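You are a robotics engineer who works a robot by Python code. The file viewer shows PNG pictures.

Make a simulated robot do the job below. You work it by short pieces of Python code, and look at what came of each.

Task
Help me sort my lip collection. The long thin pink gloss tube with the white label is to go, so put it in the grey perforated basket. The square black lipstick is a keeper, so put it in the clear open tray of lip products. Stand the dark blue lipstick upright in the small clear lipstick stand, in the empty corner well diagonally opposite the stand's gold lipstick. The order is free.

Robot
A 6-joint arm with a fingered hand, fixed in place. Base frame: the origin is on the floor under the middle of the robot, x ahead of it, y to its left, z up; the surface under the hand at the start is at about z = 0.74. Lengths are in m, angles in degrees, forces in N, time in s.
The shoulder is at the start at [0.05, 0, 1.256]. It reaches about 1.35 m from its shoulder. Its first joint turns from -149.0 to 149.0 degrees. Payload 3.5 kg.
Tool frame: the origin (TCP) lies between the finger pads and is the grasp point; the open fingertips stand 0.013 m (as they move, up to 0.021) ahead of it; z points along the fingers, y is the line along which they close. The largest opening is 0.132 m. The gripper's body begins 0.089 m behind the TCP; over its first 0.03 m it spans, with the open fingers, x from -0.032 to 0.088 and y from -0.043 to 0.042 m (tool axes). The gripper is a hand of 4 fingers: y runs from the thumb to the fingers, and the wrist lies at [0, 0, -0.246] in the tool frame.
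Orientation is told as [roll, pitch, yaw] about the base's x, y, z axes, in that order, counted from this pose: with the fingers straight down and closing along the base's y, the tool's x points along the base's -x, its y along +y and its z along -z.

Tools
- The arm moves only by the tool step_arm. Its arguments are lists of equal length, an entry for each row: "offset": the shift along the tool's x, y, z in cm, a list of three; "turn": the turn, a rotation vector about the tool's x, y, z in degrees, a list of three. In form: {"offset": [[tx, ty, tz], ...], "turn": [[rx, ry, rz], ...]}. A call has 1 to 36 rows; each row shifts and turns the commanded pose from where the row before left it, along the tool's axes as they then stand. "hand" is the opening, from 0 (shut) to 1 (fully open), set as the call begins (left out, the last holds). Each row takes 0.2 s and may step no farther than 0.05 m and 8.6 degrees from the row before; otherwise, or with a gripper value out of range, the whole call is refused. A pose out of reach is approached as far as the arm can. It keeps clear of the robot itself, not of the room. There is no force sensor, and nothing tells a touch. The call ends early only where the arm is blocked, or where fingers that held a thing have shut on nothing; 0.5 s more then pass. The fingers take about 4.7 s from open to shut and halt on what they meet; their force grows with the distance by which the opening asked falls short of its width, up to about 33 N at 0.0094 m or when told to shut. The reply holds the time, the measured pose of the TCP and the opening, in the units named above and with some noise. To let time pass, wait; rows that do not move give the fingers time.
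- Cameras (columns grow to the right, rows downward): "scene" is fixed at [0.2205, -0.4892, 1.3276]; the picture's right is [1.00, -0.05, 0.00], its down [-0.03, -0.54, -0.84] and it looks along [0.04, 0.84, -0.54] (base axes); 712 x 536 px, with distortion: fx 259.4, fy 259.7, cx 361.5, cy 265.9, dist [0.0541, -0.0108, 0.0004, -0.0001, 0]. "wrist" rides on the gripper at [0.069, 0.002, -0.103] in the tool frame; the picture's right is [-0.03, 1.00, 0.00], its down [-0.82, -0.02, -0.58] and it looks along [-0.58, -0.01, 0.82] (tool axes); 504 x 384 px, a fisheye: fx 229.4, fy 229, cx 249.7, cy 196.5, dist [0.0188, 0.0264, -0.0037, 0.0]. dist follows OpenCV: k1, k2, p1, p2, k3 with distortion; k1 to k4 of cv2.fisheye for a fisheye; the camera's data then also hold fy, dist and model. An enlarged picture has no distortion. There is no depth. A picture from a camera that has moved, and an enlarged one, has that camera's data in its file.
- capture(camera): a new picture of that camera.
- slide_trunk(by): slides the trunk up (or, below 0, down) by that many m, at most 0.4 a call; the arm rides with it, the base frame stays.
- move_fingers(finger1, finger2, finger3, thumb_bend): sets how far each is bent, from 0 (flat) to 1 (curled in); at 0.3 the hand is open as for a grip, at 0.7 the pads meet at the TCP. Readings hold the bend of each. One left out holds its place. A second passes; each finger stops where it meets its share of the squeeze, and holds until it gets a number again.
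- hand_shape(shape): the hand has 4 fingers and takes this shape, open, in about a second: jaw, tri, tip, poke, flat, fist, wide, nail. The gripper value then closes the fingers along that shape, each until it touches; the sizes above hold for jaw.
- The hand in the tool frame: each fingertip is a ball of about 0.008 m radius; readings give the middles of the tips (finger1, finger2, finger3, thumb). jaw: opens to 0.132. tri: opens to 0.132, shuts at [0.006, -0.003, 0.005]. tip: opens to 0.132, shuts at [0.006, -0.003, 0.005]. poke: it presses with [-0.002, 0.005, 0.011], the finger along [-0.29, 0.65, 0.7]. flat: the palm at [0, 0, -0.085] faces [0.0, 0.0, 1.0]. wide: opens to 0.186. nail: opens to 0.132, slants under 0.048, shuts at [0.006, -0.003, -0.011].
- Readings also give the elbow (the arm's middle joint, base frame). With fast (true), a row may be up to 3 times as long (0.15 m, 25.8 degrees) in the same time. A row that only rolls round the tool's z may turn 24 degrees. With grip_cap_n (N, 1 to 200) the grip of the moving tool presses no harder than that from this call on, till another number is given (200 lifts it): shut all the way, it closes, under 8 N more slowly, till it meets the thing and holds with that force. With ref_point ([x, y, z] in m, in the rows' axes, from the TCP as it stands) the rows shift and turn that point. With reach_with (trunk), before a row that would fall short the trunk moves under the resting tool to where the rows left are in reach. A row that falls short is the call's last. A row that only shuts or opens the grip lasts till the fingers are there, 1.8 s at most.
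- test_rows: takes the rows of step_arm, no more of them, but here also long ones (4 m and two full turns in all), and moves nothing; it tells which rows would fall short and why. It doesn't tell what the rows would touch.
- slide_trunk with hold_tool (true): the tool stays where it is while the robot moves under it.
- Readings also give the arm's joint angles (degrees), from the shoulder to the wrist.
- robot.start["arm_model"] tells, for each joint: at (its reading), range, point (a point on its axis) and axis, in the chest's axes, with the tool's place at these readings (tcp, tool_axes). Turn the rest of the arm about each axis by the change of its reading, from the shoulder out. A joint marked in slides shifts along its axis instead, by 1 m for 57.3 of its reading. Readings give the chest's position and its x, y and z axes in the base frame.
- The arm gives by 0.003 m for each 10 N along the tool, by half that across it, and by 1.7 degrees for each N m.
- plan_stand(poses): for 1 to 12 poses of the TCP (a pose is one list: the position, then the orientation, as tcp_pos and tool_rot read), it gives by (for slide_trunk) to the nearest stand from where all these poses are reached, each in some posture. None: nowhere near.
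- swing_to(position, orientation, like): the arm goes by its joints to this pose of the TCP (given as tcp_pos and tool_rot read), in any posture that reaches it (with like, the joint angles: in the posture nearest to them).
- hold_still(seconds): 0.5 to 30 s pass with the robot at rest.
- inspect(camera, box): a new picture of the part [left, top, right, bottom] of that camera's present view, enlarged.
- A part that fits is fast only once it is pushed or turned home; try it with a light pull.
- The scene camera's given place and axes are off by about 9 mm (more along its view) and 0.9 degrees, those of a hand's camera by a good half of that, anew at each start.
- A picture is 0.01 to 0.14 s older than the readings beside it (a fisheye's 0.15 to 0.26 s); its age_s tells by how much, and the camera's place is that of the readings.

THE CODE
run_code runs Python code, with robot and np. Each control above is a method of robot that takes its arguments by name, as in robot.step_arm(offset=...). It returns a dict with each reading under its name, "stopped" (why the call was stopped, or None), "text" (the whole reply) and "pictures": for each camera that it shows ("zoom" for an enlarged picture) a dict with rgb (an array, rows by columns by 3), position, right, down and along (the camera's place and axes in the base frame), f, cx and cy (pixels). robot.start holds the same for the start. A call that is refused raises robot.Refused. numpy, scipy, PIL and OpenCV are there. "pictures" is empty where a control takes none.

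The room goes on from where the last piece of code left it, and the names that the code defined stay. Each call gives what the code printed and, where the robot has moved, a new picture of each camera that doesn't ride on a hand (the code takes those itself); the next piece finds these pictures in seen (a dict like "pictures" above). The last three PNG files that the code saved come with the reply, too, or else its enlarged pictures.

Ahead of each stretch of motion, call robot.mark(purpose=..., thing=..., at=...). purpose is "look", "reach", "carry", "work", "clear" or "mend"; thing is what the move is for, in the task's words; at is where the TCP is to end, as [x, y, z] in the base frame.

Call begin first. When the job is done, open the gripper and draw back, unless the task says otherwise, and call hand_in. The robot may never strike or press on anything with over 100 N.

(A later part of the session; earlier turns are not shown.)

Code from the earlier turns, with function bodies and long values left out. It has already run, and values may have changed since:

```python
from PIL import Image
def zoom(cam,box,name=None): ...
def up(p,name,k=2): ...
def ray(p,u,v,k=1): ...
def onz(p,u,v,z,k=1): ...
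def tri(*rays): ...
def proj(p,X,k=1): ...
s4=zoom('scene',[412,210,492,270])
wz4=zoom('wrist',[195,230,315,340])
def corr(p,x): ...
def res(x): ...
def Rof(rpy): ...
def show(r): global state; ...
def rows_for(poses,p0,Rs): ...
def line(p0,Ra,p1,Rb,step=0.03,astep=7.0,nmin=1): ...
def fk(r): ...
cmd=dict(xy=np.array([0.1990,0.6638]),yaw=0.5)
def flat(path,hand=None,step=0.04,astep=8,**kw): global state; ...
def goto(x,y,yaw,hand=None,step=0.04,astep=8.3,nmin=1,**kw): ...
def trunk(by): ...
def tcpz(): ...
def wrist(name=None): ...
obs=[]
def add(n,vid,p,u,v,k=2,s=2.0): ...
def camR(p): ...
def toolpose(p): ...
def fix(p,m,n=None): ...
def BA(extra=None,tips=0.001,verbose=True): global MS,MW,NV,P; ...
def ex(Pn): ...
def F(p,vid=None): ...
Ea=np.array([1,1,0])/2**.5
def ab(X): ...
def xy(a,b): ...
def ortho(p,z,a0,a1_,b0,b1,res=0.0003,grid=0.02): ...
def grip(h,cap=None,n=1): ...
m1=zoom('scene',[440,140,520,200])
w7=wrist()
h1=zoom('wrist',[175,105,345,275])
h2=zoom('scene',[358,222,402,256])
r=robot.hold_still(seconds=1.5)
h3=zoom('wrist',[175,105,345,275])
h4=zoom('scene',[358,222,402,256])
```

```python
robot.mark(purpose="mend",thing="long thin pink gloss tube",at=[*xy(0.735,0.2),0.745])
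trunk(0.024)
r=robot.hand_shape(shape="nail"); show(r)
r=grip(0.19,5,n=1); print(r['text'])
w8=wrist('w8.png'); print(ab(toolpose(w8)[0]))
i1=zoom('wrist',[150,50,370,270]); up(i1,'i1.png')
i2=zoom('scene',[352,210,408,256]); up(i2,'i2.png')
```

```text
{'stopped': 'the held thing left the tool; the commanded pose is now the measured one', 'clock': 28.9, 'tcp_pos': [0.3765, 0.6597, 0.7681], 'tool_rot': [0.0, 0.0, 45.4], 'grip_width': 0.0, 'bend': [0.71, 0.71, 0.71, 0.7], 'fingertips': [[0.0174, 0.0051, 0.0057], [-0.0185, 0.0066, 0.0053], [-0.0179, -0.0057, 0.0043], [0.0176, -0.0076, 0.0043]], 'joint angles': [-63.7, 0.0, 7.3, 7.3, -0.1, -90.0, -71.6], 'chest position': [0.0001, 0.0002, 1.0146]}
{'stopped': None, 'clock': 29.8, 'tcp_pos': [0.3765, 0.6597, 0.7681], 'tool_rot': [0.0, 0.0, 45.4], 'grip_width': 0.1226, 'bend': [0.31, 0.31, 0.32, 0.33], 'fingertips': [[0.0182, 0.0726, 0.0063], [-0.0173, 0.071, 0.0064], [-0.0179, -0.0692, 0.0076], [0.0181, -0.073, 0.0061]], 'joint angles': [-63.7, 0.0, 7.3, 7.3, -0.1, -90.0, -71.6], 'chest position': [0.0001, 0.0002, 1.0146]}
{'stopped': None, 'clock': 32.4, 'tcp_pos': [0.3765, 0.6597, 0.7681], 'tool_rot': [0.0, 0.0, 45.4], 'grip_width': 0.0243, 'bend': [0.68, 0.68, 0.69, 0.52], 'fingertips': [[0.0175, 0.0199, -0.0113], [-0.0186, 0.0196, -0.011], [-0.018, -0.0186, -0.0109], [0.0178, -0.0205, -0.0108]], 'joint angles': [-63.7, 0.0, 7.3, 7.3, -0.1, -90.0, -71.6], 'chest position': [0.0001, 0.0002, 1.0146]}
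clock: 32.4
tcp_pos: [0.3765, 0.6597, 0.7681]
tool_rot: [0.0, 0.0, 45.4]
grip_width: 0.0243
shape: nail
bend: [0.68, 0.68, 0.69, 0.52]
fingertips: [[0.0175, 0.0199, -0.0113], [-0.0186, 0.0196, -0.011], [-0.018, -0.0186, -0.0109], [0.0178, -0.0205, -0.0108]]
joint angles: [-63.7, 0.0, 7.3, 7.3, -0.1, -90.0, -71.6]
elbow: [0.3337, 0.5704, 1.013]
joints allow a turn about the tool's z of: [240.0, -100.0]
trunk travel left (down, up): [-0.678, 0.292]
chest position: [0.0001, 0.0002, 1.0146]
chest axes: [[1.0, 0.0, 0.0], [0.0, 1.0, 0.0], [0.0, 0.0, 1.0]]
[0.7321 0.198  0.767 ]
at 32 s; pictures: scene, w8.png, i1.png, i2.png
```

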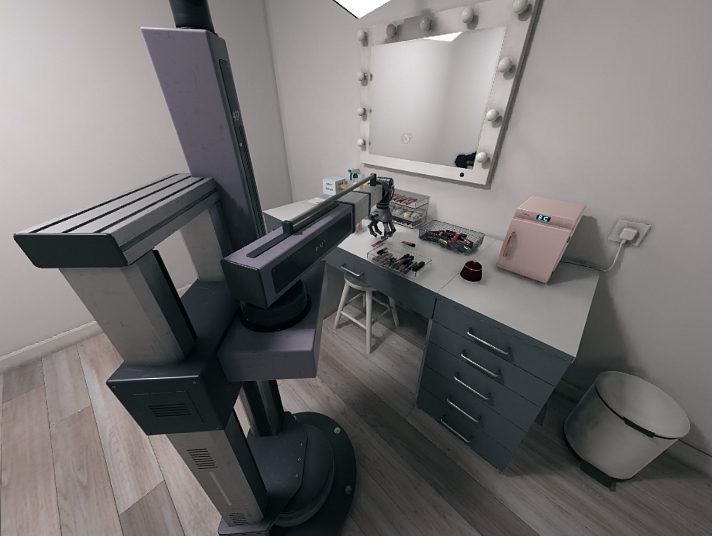

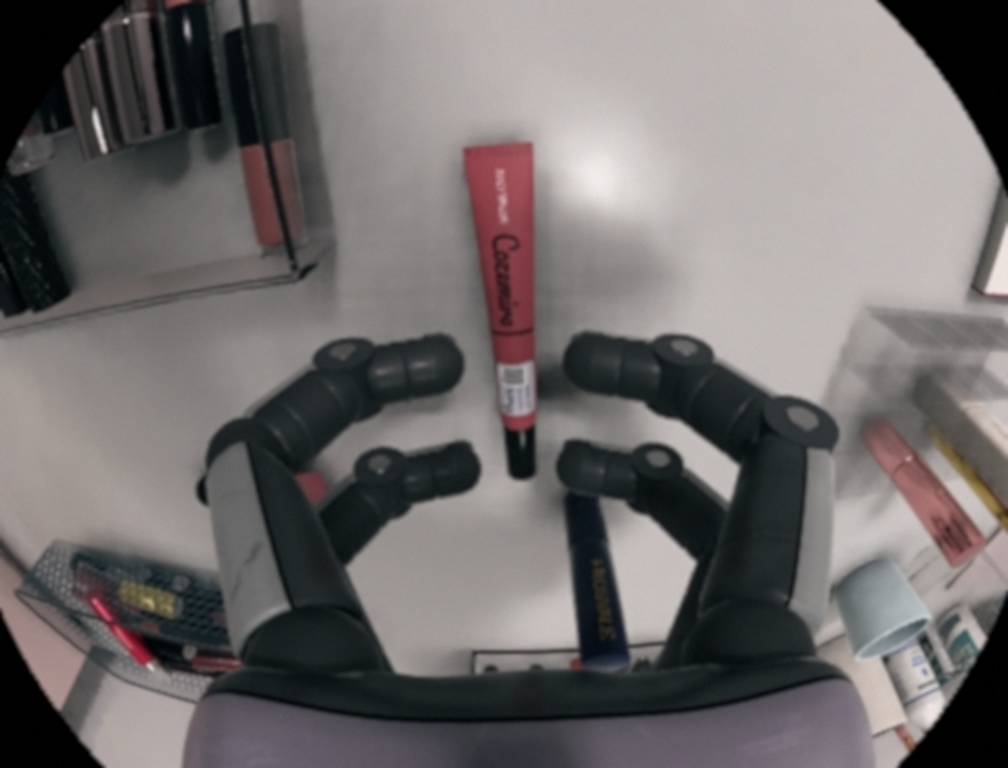

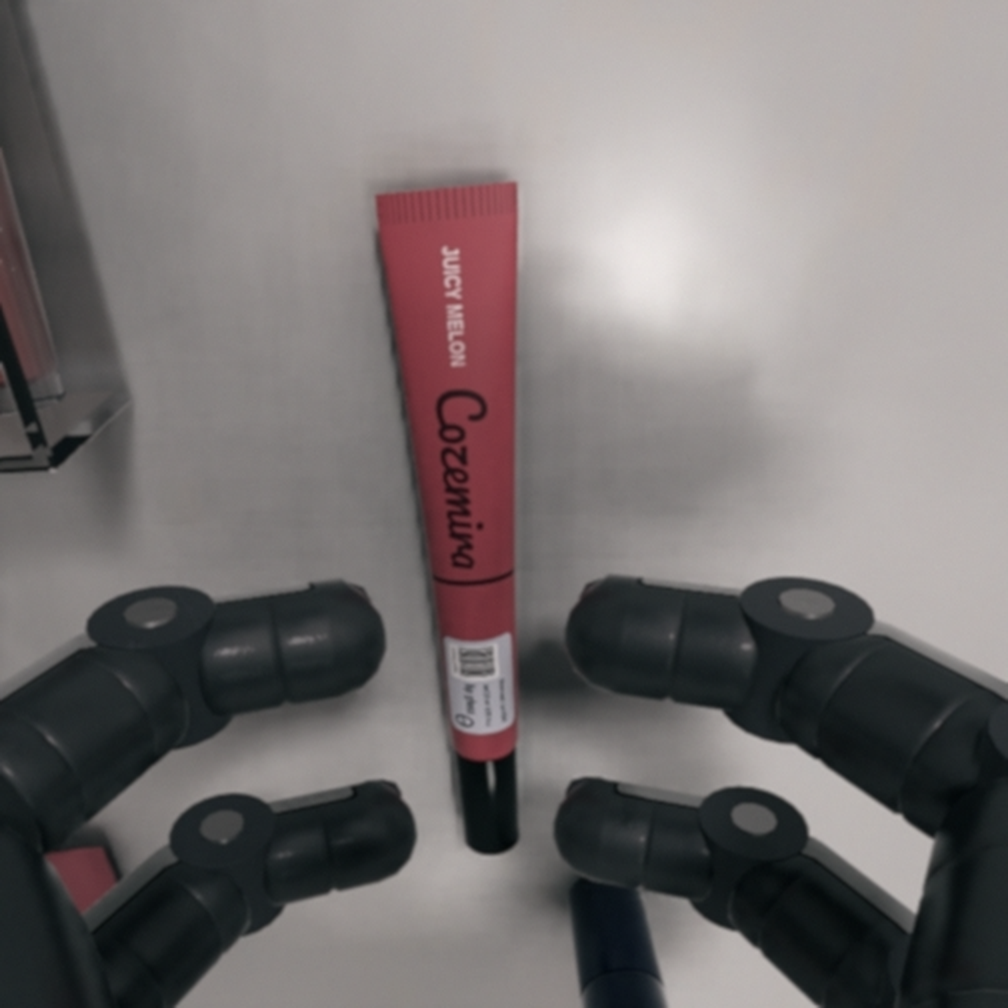

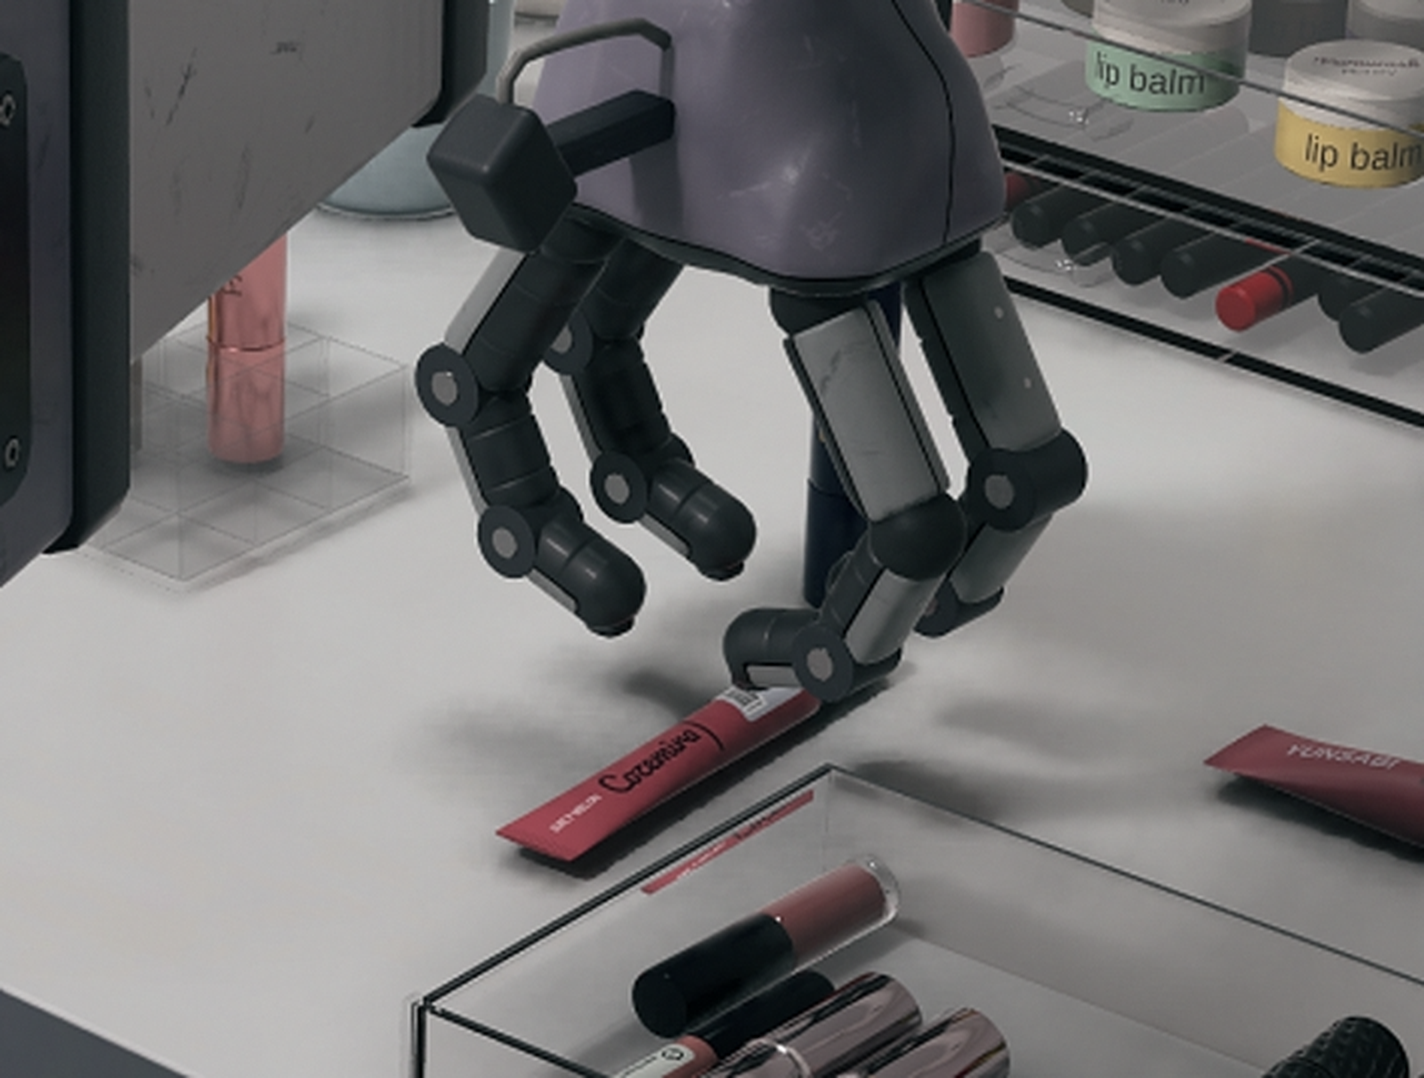

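```python
cmd['yaw']=45.4; cmd['xy']=np.array([0.3772,0.6598])
robot.mark(purpose="mend",thing="long thin pink gloss tube",at=[0.377,0.66,0.737])
trunk(-0.0305)
w9=wrist(); print(ab(toolpose(w9)[0]))
j1=zoom('wrist',[175,115,345,285]); up(j1,'j1.png')
j2=zoom('scene',[358,222,402,256]); up(j2,'j2.png')
```

```text
{'stopped': None, 'clock': 33.4, 'tcp_pos': [0.376, 0.6591, 0.7373], 'tool_rot': [0.0, 0.0, 45.4], 'grip_width': 0.0253, 'bend': [0.68, 0.68, 0.68, 0.52], 'fingertips': [[0.0175, 0.0199, -0.0113], [-0.0186, 0.0196, -0.011], [-0.0185, -0.0199, -0.0103], [0.0184, -0.0202, -0.0102]], 'joint angles': [-63.7, 0.0, 7.3, 7.3, 0.0, -90.1, -71.6], 'chest position': [0.0003, 0.0008, 0.9832]}
[0.7319 0.1982 0.737 ]
at 33 s; pictures: scene, j1.png, j2.png
```

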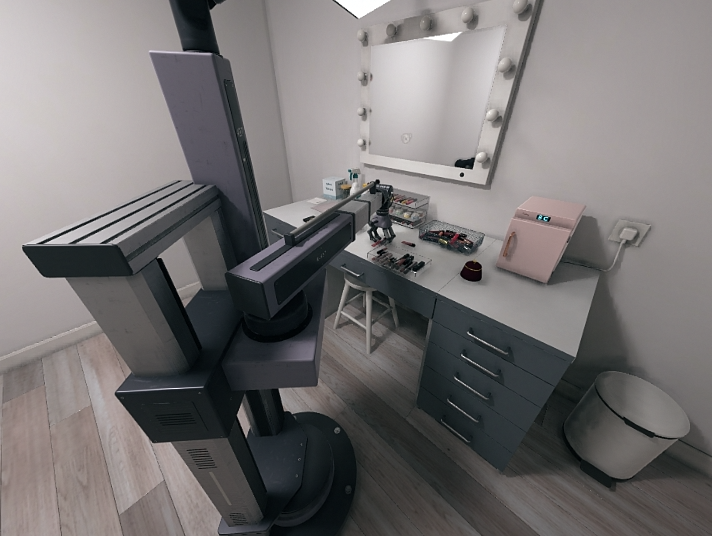

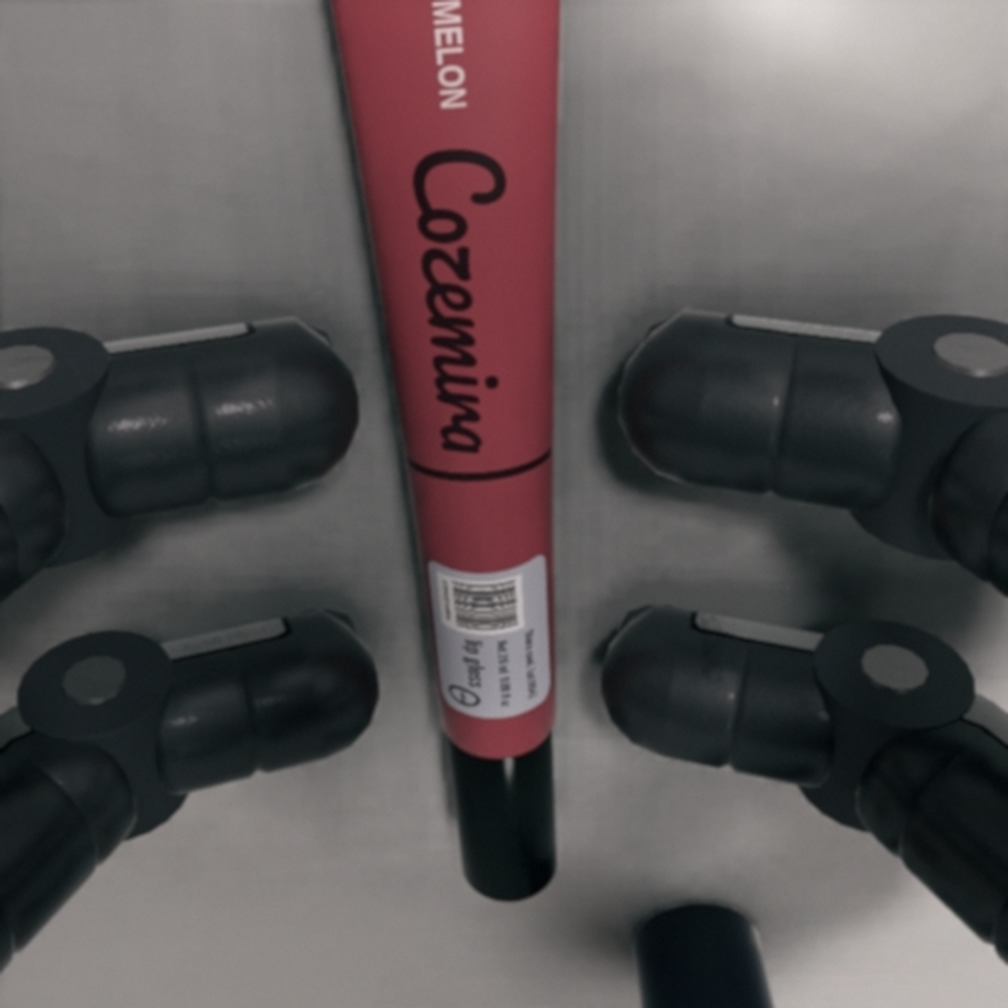

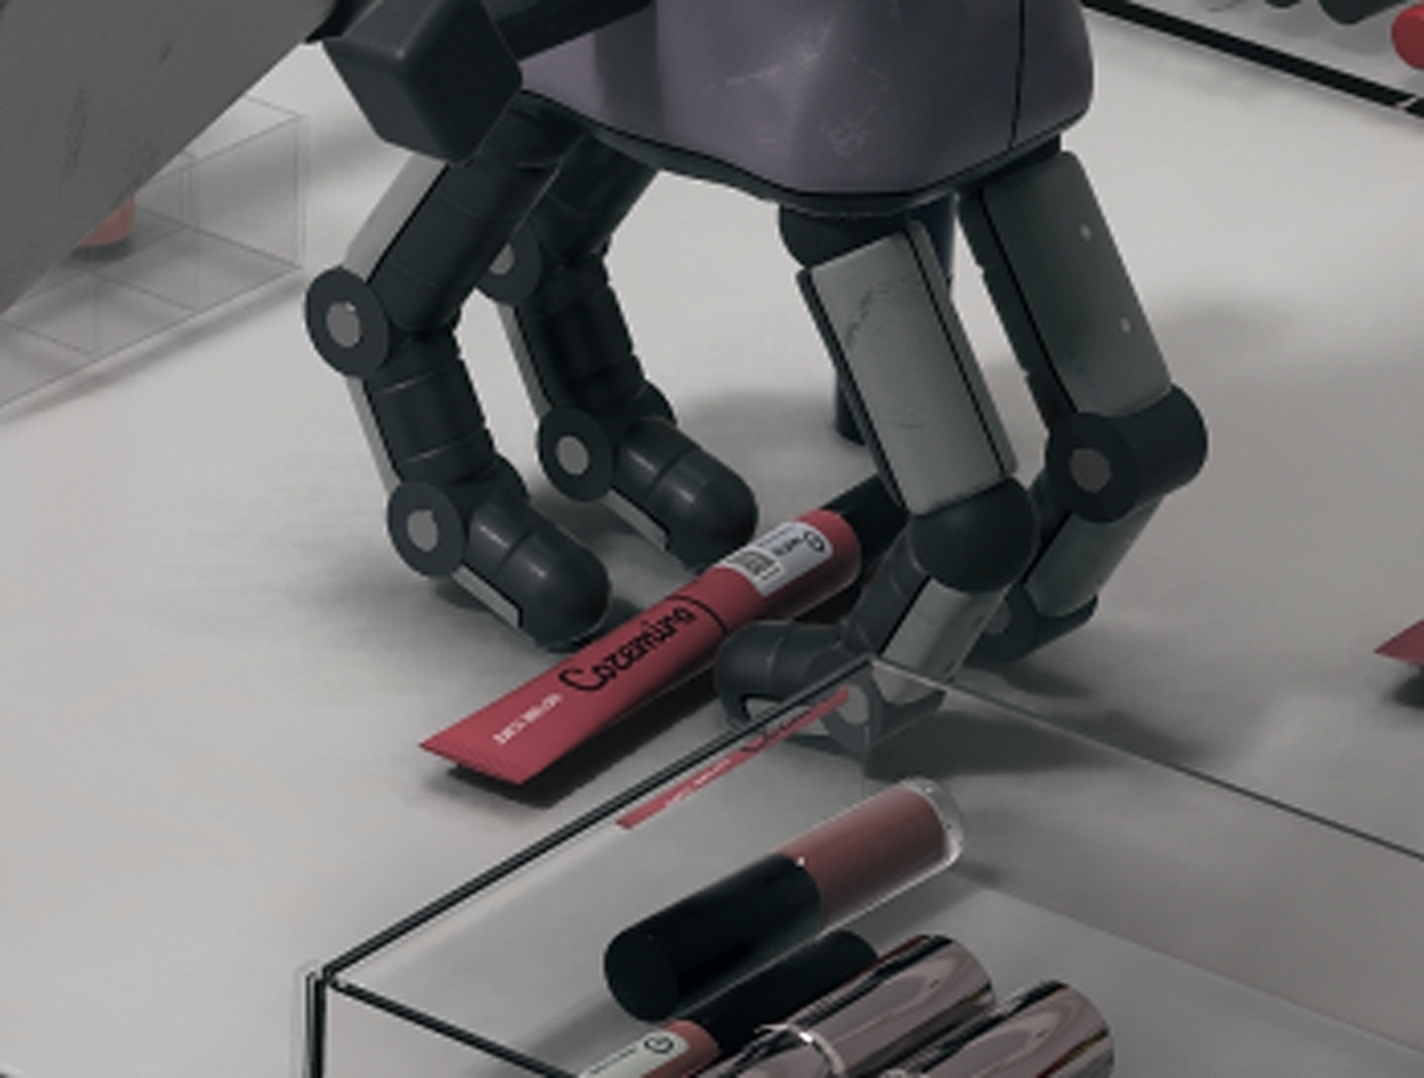

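```python
def nc(p,u,v,k=2): return np.array([((u+.5)/k-.5-p['cx'])/p['f'],((v+.5)/k-.5-p['cy'])/p['f']])
for a,b in [((808,603),(975,355)),((754,818),(894,666)),((222,826),(93,678))]: print((nc(j1,*b)-nc(i1,*a))*110)
j3=zoom('scene',[368,234,388,250]); 
im=Image.fromarray(np.clip(255*(j3['rgb']/255.)**0.55,0,255).astype('u1')); im.resize((im.width*2,im.height*2),Image.LANCZOS).save('j3.png')
j4=zoom('wrist',[265,155,315,205]); 
im=Image.fromarray(np.clip(255*(j4['rgb']/255.)**0.55,0,255).astype('u1')); im.resize((im.width*2,im.height*2),Image.LANCZOS).save('j4.png')
print(ab(tri(ray(F(j1),975,355,2),ray(F(j2,'S'),421,530,2))[0]),ab(tri(ray(F(i1),808,603,2),ray(F(i2,'S'),504,542,2))[0]))
```

```text
[1.2548 0.2797]
[1.0464 0.0776]
[-1.2755  0.1085]
[0.7057 0.2408 0.7544] [0.7052 0.2393 0.7848]
at 33 s; pictures: j3.png, j4.png
```

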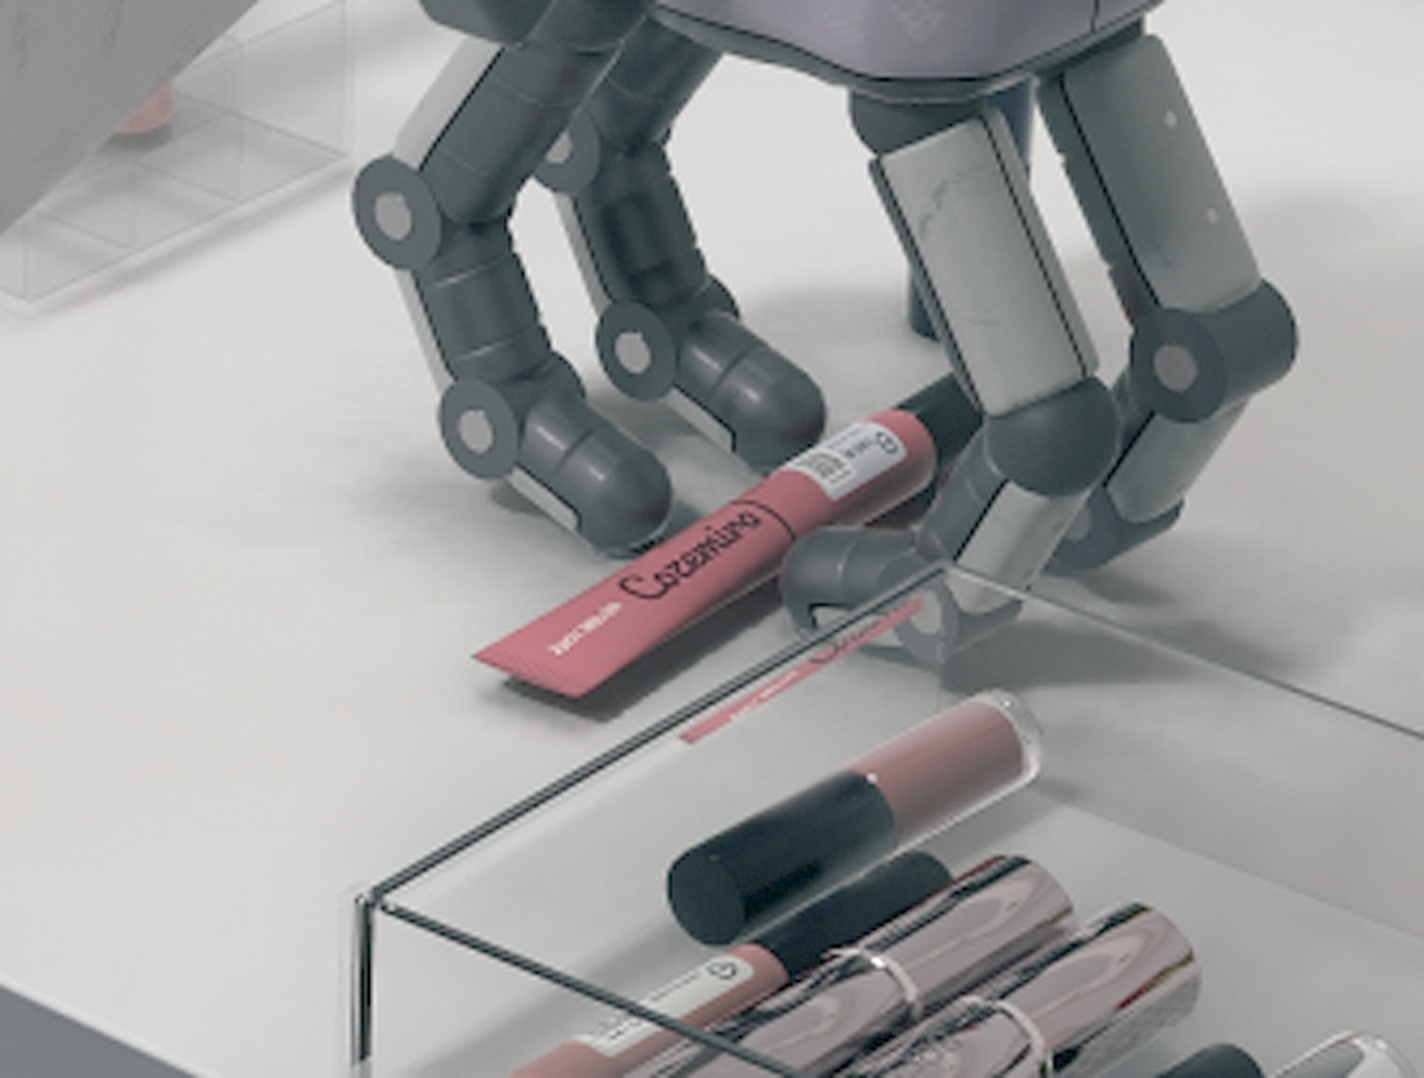

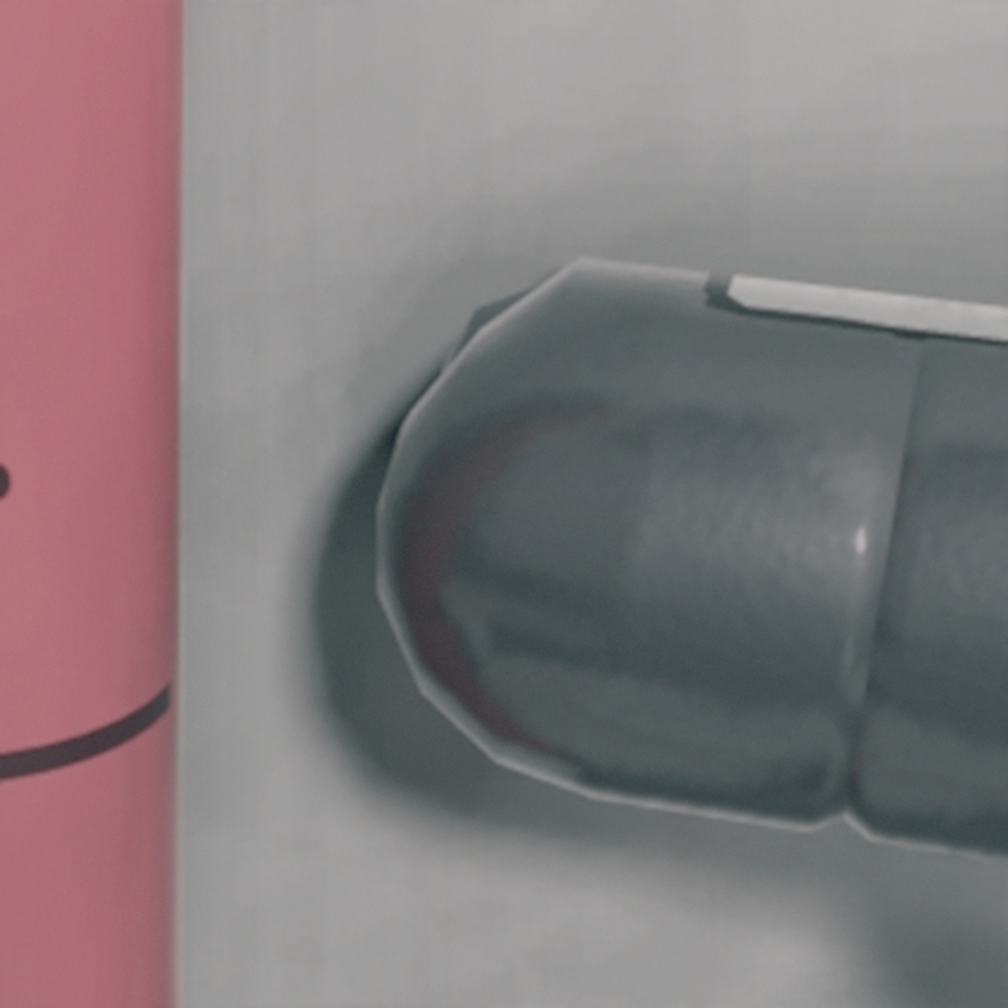

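```python
trunk(-0.0012)
r=grip(0,4)
k0=zoom('wrist',[175,115,345,285]); up(k0,'k0.png')
k00=zoom('scene',[358,222,402,256]); up(k00,'k00.png')
```

```text
{'stopped': None, 'clock': 34.2, 'tcp_pos': [0.3762, 0.6595, 0.7369], 'tool_rot': [0.1, 0.0, 45.4], 'grip_width': 0.0265, 'bend': [0.68, 0.68, 0.68, 0.52], 'fingertips': [[0.0183, 0.0206, -0.0127], [-0.0177, 0.0213, -0.0114], [-0.0183, -0.0212, -0.0126], [0.0184, -0.0198, -0.0123]], 'joint angles': [-63.6, 0.0, 7.4, 7.4, -0.1, -90.0, -71.6], 'chest position': [-0.0007, -0.0017, 0.9814]}
{'stopped': None, 'clock': 35.5, 'tcp_pos': [0.3759, 0.6591, 0.7364], 'tool_rot': [0.0, -0.1, 45.4], 'grip_width': 0.0154, 'bend': [0.72, 0.72, 0.72, 0.55], 'fingertips': [[0.0175, 0.0143, -0.0115], [-0.0178, 0.0132, -0.0124], [-0.018, -0.0134, -0.0122], [0.0179, -0.0151, -0.0118]], 'joint angles': [-63.7, 0.0, 7.3, 7.3, -0.1, -90.0, -71.6], 'chest position': [-0.0007, -0.0016, 0.981]}
at 36 s; pictures: scene, k0.png, k00.png
```

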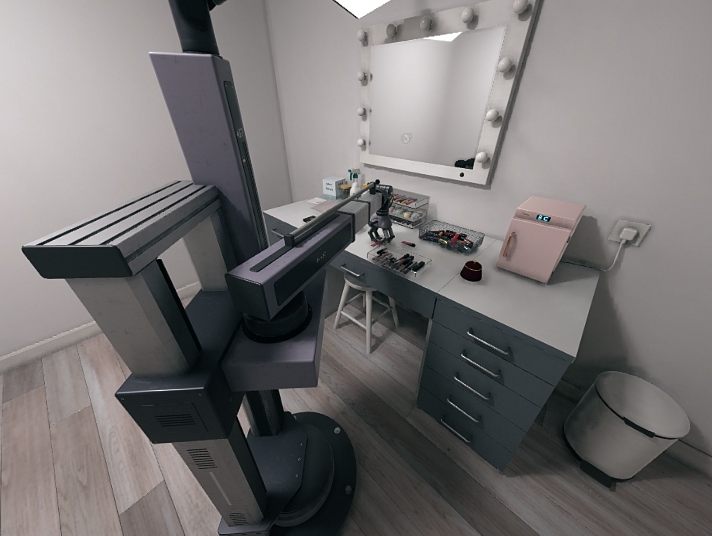

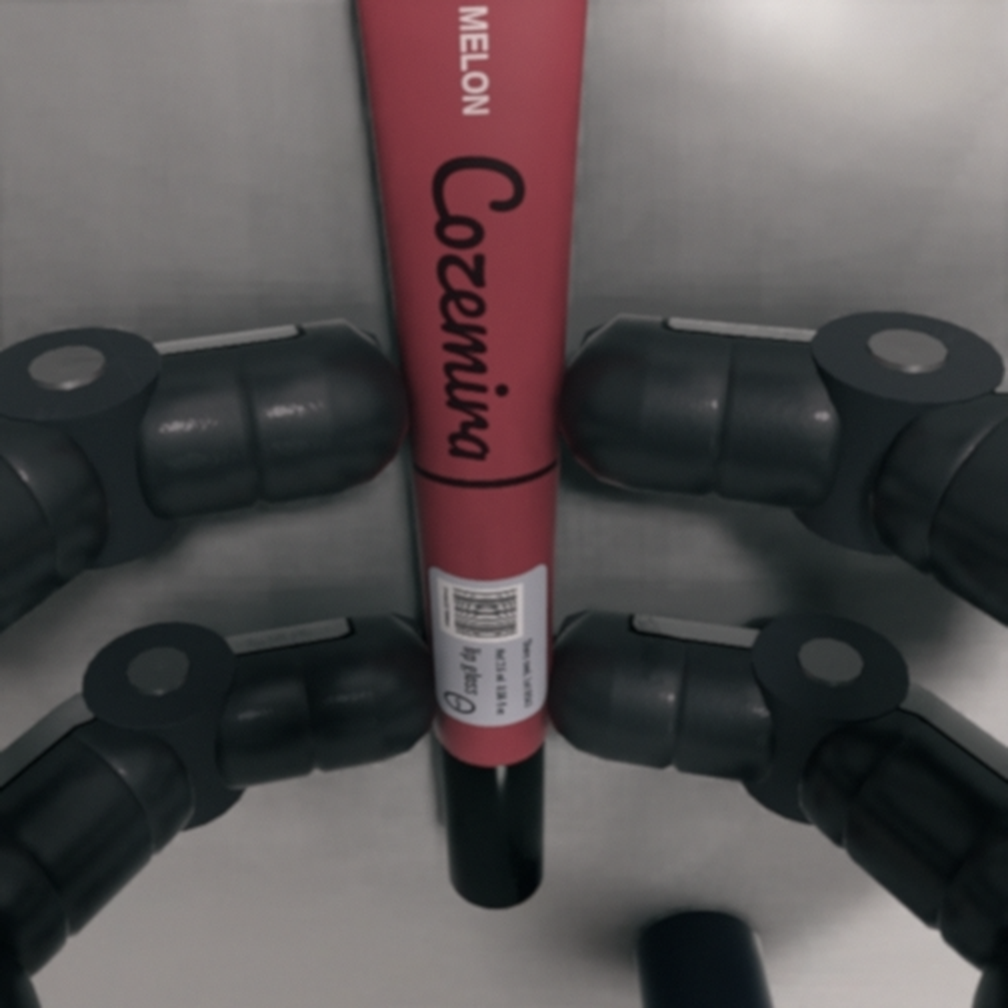

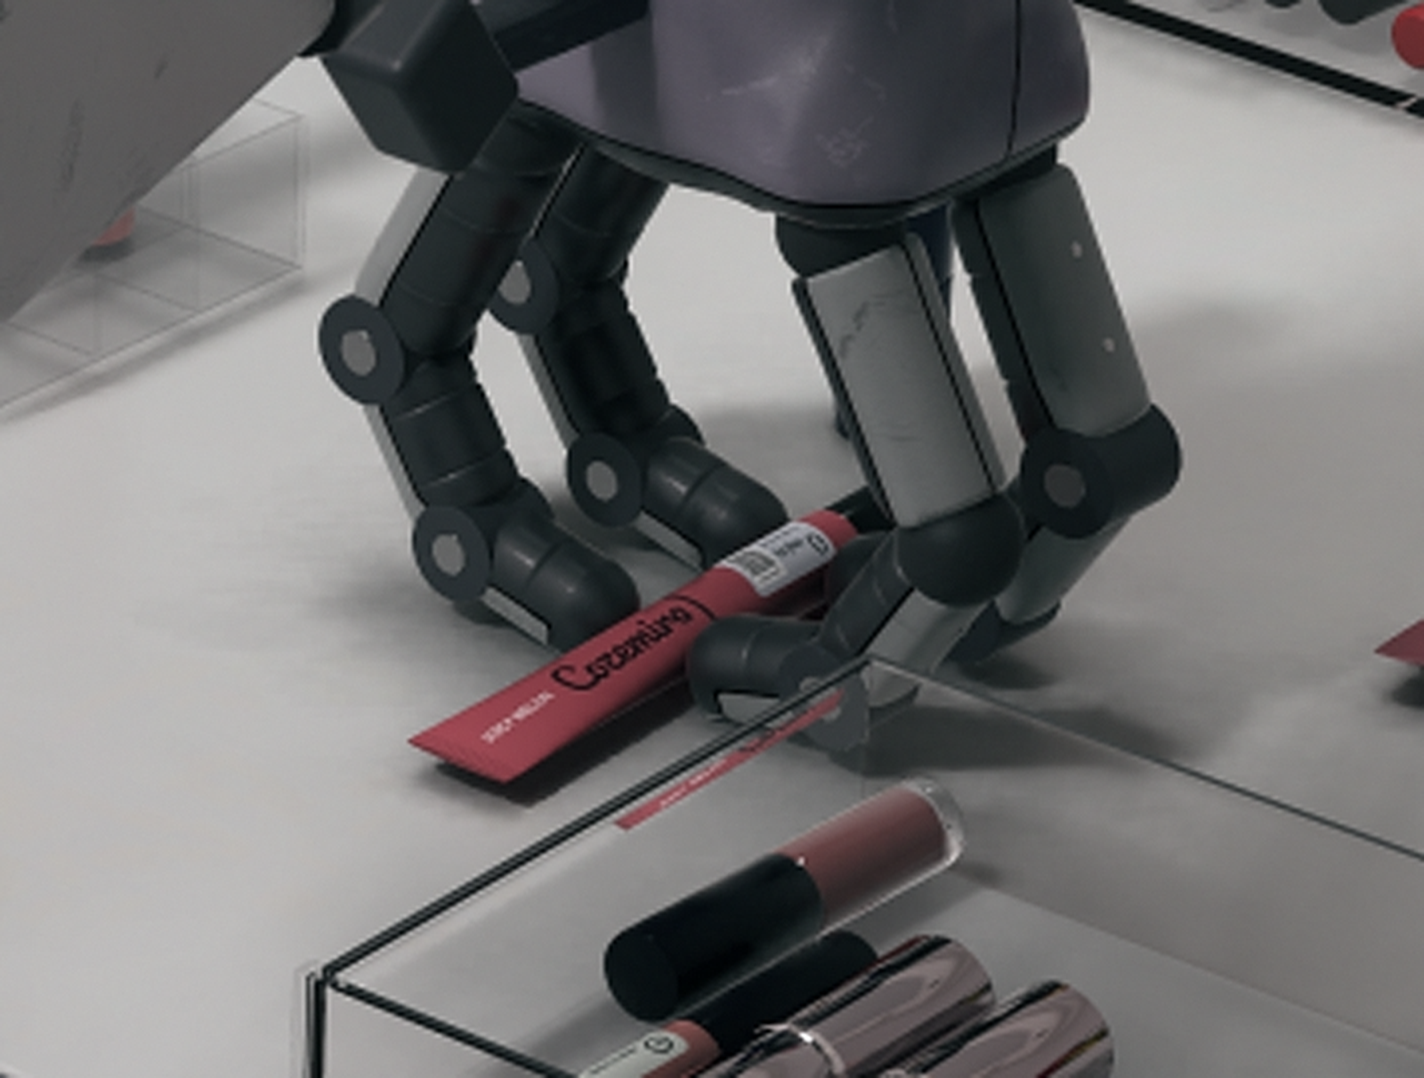

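```python
robot.mark(purpose="carry",thing="long thin pink gloss tube",at=[*xy(0.96,0.0),0.79])
trunk(0.012)
k1=zoom('wrist',[175,115,345,285]); k2=zoom('scene',[358,222,402,256])
r=robot.hold_still(seconds=1.5); show(r)
k3=zoom('wrist',[175,115,345,285]); k4=zoom('scene',[358,222,402,256])
Image.fromarray(np.hstack([k1['rgb'],k3['rgb']])).resize((1512,756)).save('k1.png')
Image.fromarray(np.hstack([k2['rgb'],k4['rgb']])).save('k2.png')
```

```text
{'stopped': None, 'clock': 36.3, 'tcp_pos': [0.3768, 0.6594, 0.747], 'tool_rot': [0.0, 0.0, 45.4], 'grip_width': 0.0139, 'bend': [0.72, 0.72, 0.72, 0.55], 'fingertips': [[0.0178, 0.0127, -0.0121], [-0.0178, 0.0132, -0.0124], [-0.0185, -0.0128, -0.011], [0.0184, -0.0159, -0.0109]], 'joint angles': [-63.7, 0.0, 7.4, 7.4, -0.1, -90.0, -71.6], 'chest position': [-0.0002, -0.0009, 0.9946]}
{'stopped': None, 'clock': 37.8, 'tcp_pos': [0.3768, 0.6593, 0.7468], 'tool_rot': [0.0, 0.0, 45.4], 'grip_width': 0.0137, 'bend': [0.72, 0.72, 0.72, 0.55], 'fingertips': [[0.0175, 0.0145, -0.0131], [-0.0178, 0.0132, -0.0124], [-0.0185, -0.0128, -0.011], [0.0183, -0.016, -0.0121]], 'joint angles': [-63.7, 0.0, 7.3, 7.3, -0.1, -90.0, -71.6], 'chest position': [-0.0002, -0.001, 0.9944]}
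at 38 s; pictures: scene, k1.png, k2.png
```

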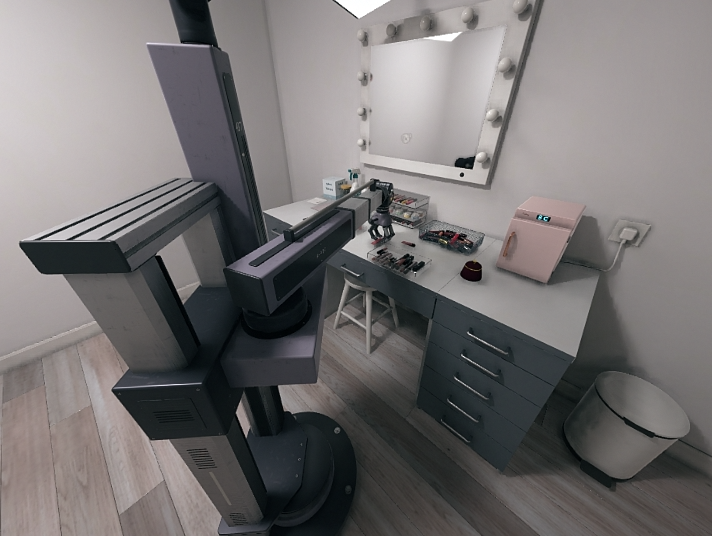

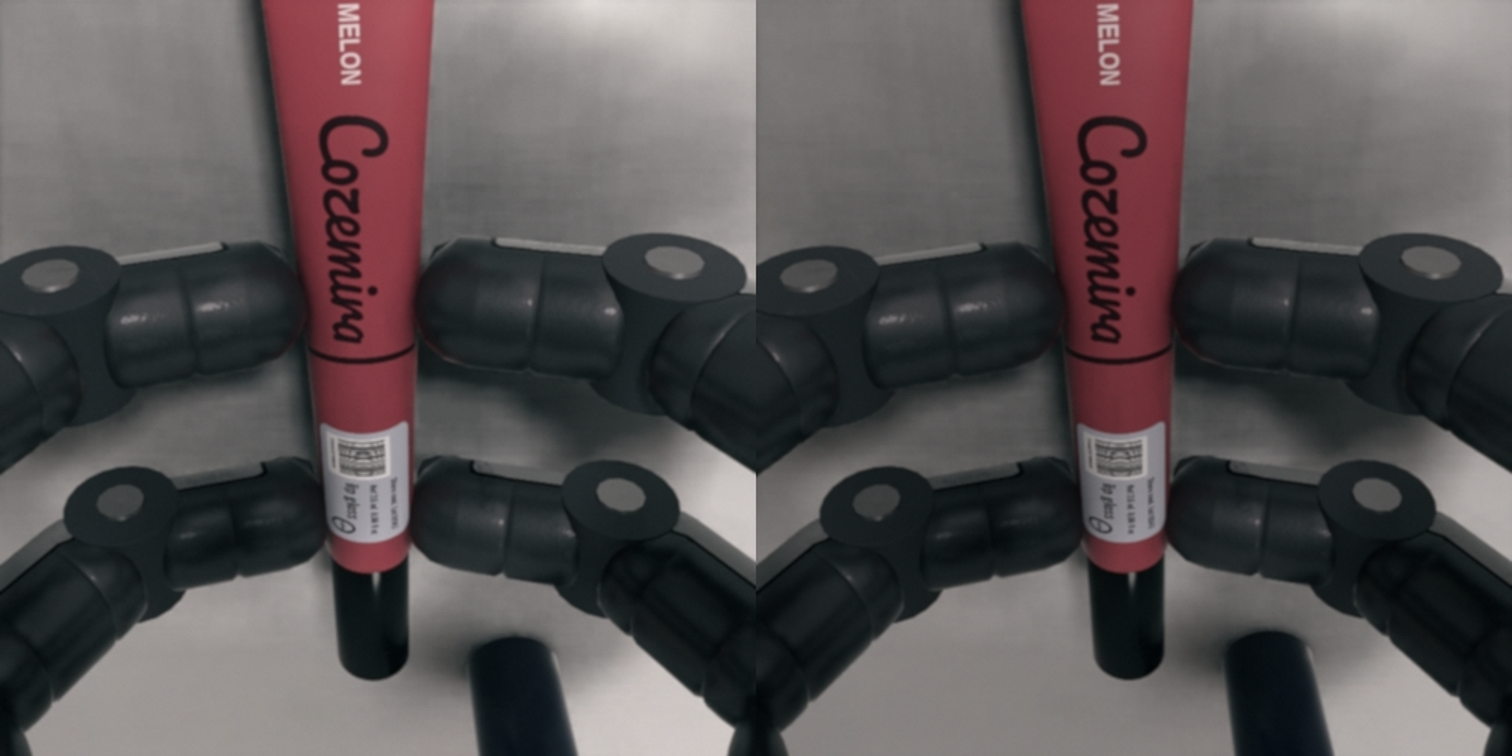

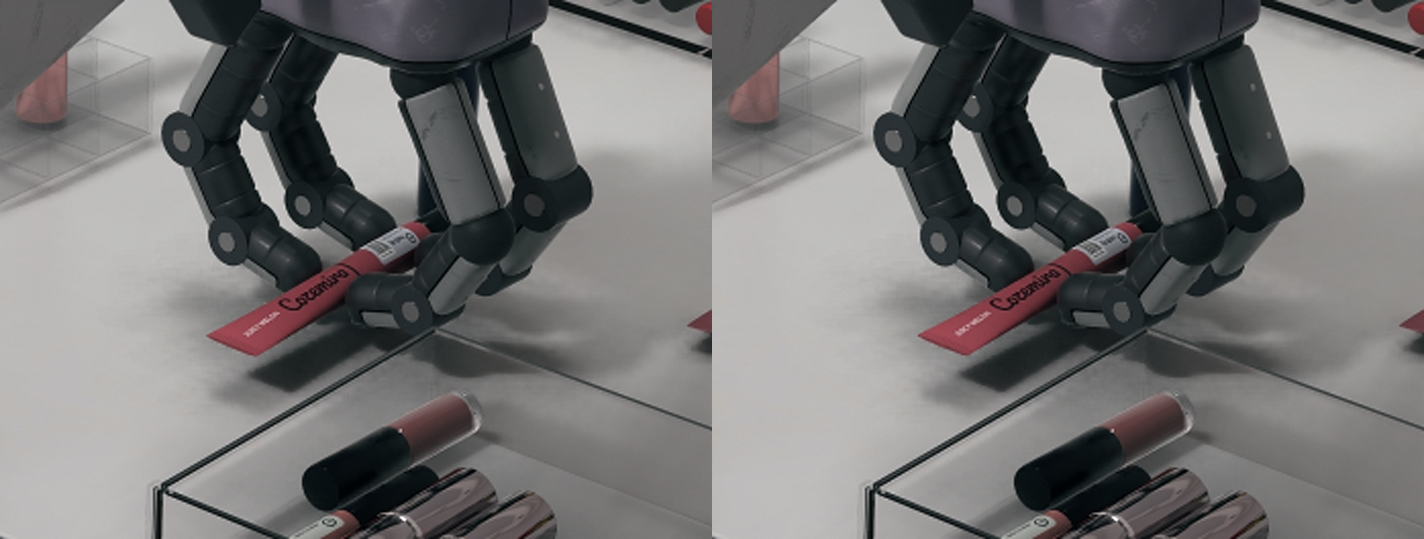

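```python
BA(ex,verbose=False)
c=F(wz4,'w0'); cs=F(s4,'S')
for n,a,b in [('red cap end',(448,637),(843,398)),('red junction',(403,608),(815,442)),('red bottom',(255,525),(712,590)),('orange cap',(632,495),(553,390)),('orange junction',(618,478),(532,410)),('dark gloss right',(470,628),(968,468)),('dark gloss junction',(585,572),(742,410)),('maroon left',(608,497),(575,428)),('maroon junction',(492,558),(740,452)),('gold left',(385,420),(487,537)),('gold right',(293,460),(637,595)),('black left end',(463,524),(660,462)),('pink left junction',(708,448),(490,390))]:
    X,e=tri(ray(c,*a,2),ray(cs,*b,2)); print(n,ab(X),e)
cm=F(m1,'S')
def ona(p,u,v,a,k=2):
    o,d=ray(p,u,v,k); return o+d*(a-o@Ea)/(d@Ea)
print('mirror back corner',ab(ona(cm,868,772,1.15)))
for a in (1.13,1.12,1.11): print('front corner',ab(ona(cm,812,803,a)))
for a in (1.09,1.07): print('bulb',ab(ona(cm,740,316,a)))
```

```text
cost 26.300705777089245 S [ 0.4524  0.1384 -0.3709] [0.0031 0.0054 0.0108] W [ 0.0678 -0.2599 -0.0763] [-0.0046 -0.0043 -0.0129] sd [0.1432 0.1564 0.1461] [0.0007 0.0007 0.0011]
w0 [-0.0259 -0.0128  0.0007] [ 0.0001 -0.0001  0.0001]
w1 [ 0.0066 -0.0427  0.0053] [-0.0004  0.0001  0.0001]
w2 [0.0052 0.0717 0.016 ] [ 0.0006  0.0006 -0.0003]
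w4 [-0.0002 -0.0009 -0.0037] [ 0. -0. -0.]
w6 [-0.0141 -0.0025 -0.0225] [-0.0004 -0.0006  0.0001]
red cap end [ 0.9808 -0.0768  0.7964] [0.0, 0.0]
red junction [ 0.96   -0.0797  0.7917] [0.0002, 0.0002]
red bottom [ 0.8921 -0.0882  0.7791] [0.0033, 0.0033]
orange cap [0.9943 0.0088 0.7687] [0.0012, 0.0012]
orange junction [0.9857 0.0099 0.7655] [0.0016, 0.0016]
dark gloss right [ 1.0161 -0.1015  0.7714] [0.0002, 0.0002]
dark gloss junction [ 1.0165 -0.0375  0.7705] [0.0021, 0.0021]
maroon left [ 0.9919 -0.0017  0.7633] [0.0035, 0.0035]
maroon junction [ 0.9808 -0.0528  0.7738] [0.001, 0.001]
gold left [ 0.8975 -0.0223  0.7675] [0.0007, 0.0007]
gold right [ 0.8923 -0.0673  0.7667] [0.0006, 0.0006]
black left end [ 0.9548 -0.0416  0.7758] [0.0006, 0.0006]
pink left junction [1.0105 0.0348 0.7547] [0.0006, 0.0006]
mirror back corner [ 1.15   -0.0971  0.9954]
front corner [ 1.13   -0.0914  0.9902]
front corner [ 1.12   -0.0945  0.9927]
front corner [ 1.11   -0.0976  0.9951]
bulb [ 1.09   -0.0582  1.1105]
bulb [ 1.07   -0.0651  1.1137]
at 38 s; pictures: none, as the robot has not moved
```

```python
g=xy(0.9725,0.025)
robot.mark(purpose="carry",thing="long thin pink gloss tube",at=[*g,0.778])
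r=trunk(0.832-0.7475)
if r['stopped'] is None and r['grip_width']>0.011:
    goto(*g,45.4,step=0.04)
w10=wrist('w10.png'); print(ab(toolpose(w10)[0]))
l1=zoom('wrist',[140,50,380,290]); up(l1,'l1.png')
l2=zoom('scene',[412,200,482,256]); up(l2,'l2.png')
```

```text
{'stopped': None, 'clock': 39.1, 'tcp_pos': [0.3755, 0.6599, 0.8325], 'tool_rot': [0.0, 0.0, 45.4], 'grip_width': 0.0137, 'bend': [0.72, 0.72, 0.72, 0.55], 'fingertips': [[0.0175, 0.0145, -0.0131], [-0.0178, 0.0132, -0.0124], [-0.0185, -0.0128, -0.011], [0.0183, -0.016, -0.0121]], 'joint angles': [-63.7, 0.0, 7.3, 7.4, -0.1, -90.0, -71.6], 'chest position': [-0.0001, -0.0007, 1.079]}
{'stopped': None, 'clock': 42.0, 'tcp_pos': [0.6709, 0.7057, 0.8313], 'tool_rot': [0.0, 0.0, 45.4], 'grip_width': 0.0139, 'bend': [0.72, 0.72, 0.72, 0.55], 'fingertips': [[0.0175, 0.0145, -0.0131], [-0.0178, 0.0132, -0.0124], [-0.0182, -0.0128, -0.0125], [0.0183, -0.016, -0.0121]], 'joint angles': [-48.6, 0.0, 13.1, 13.1, -0.1, -90.0, -86.6], 'chest position': [0.0, 0.0001, 1.078]}
[0.9712 0.0231 0.8314]
at 42 s; pictures: scene, w10.png, l1.png, l2.png
```

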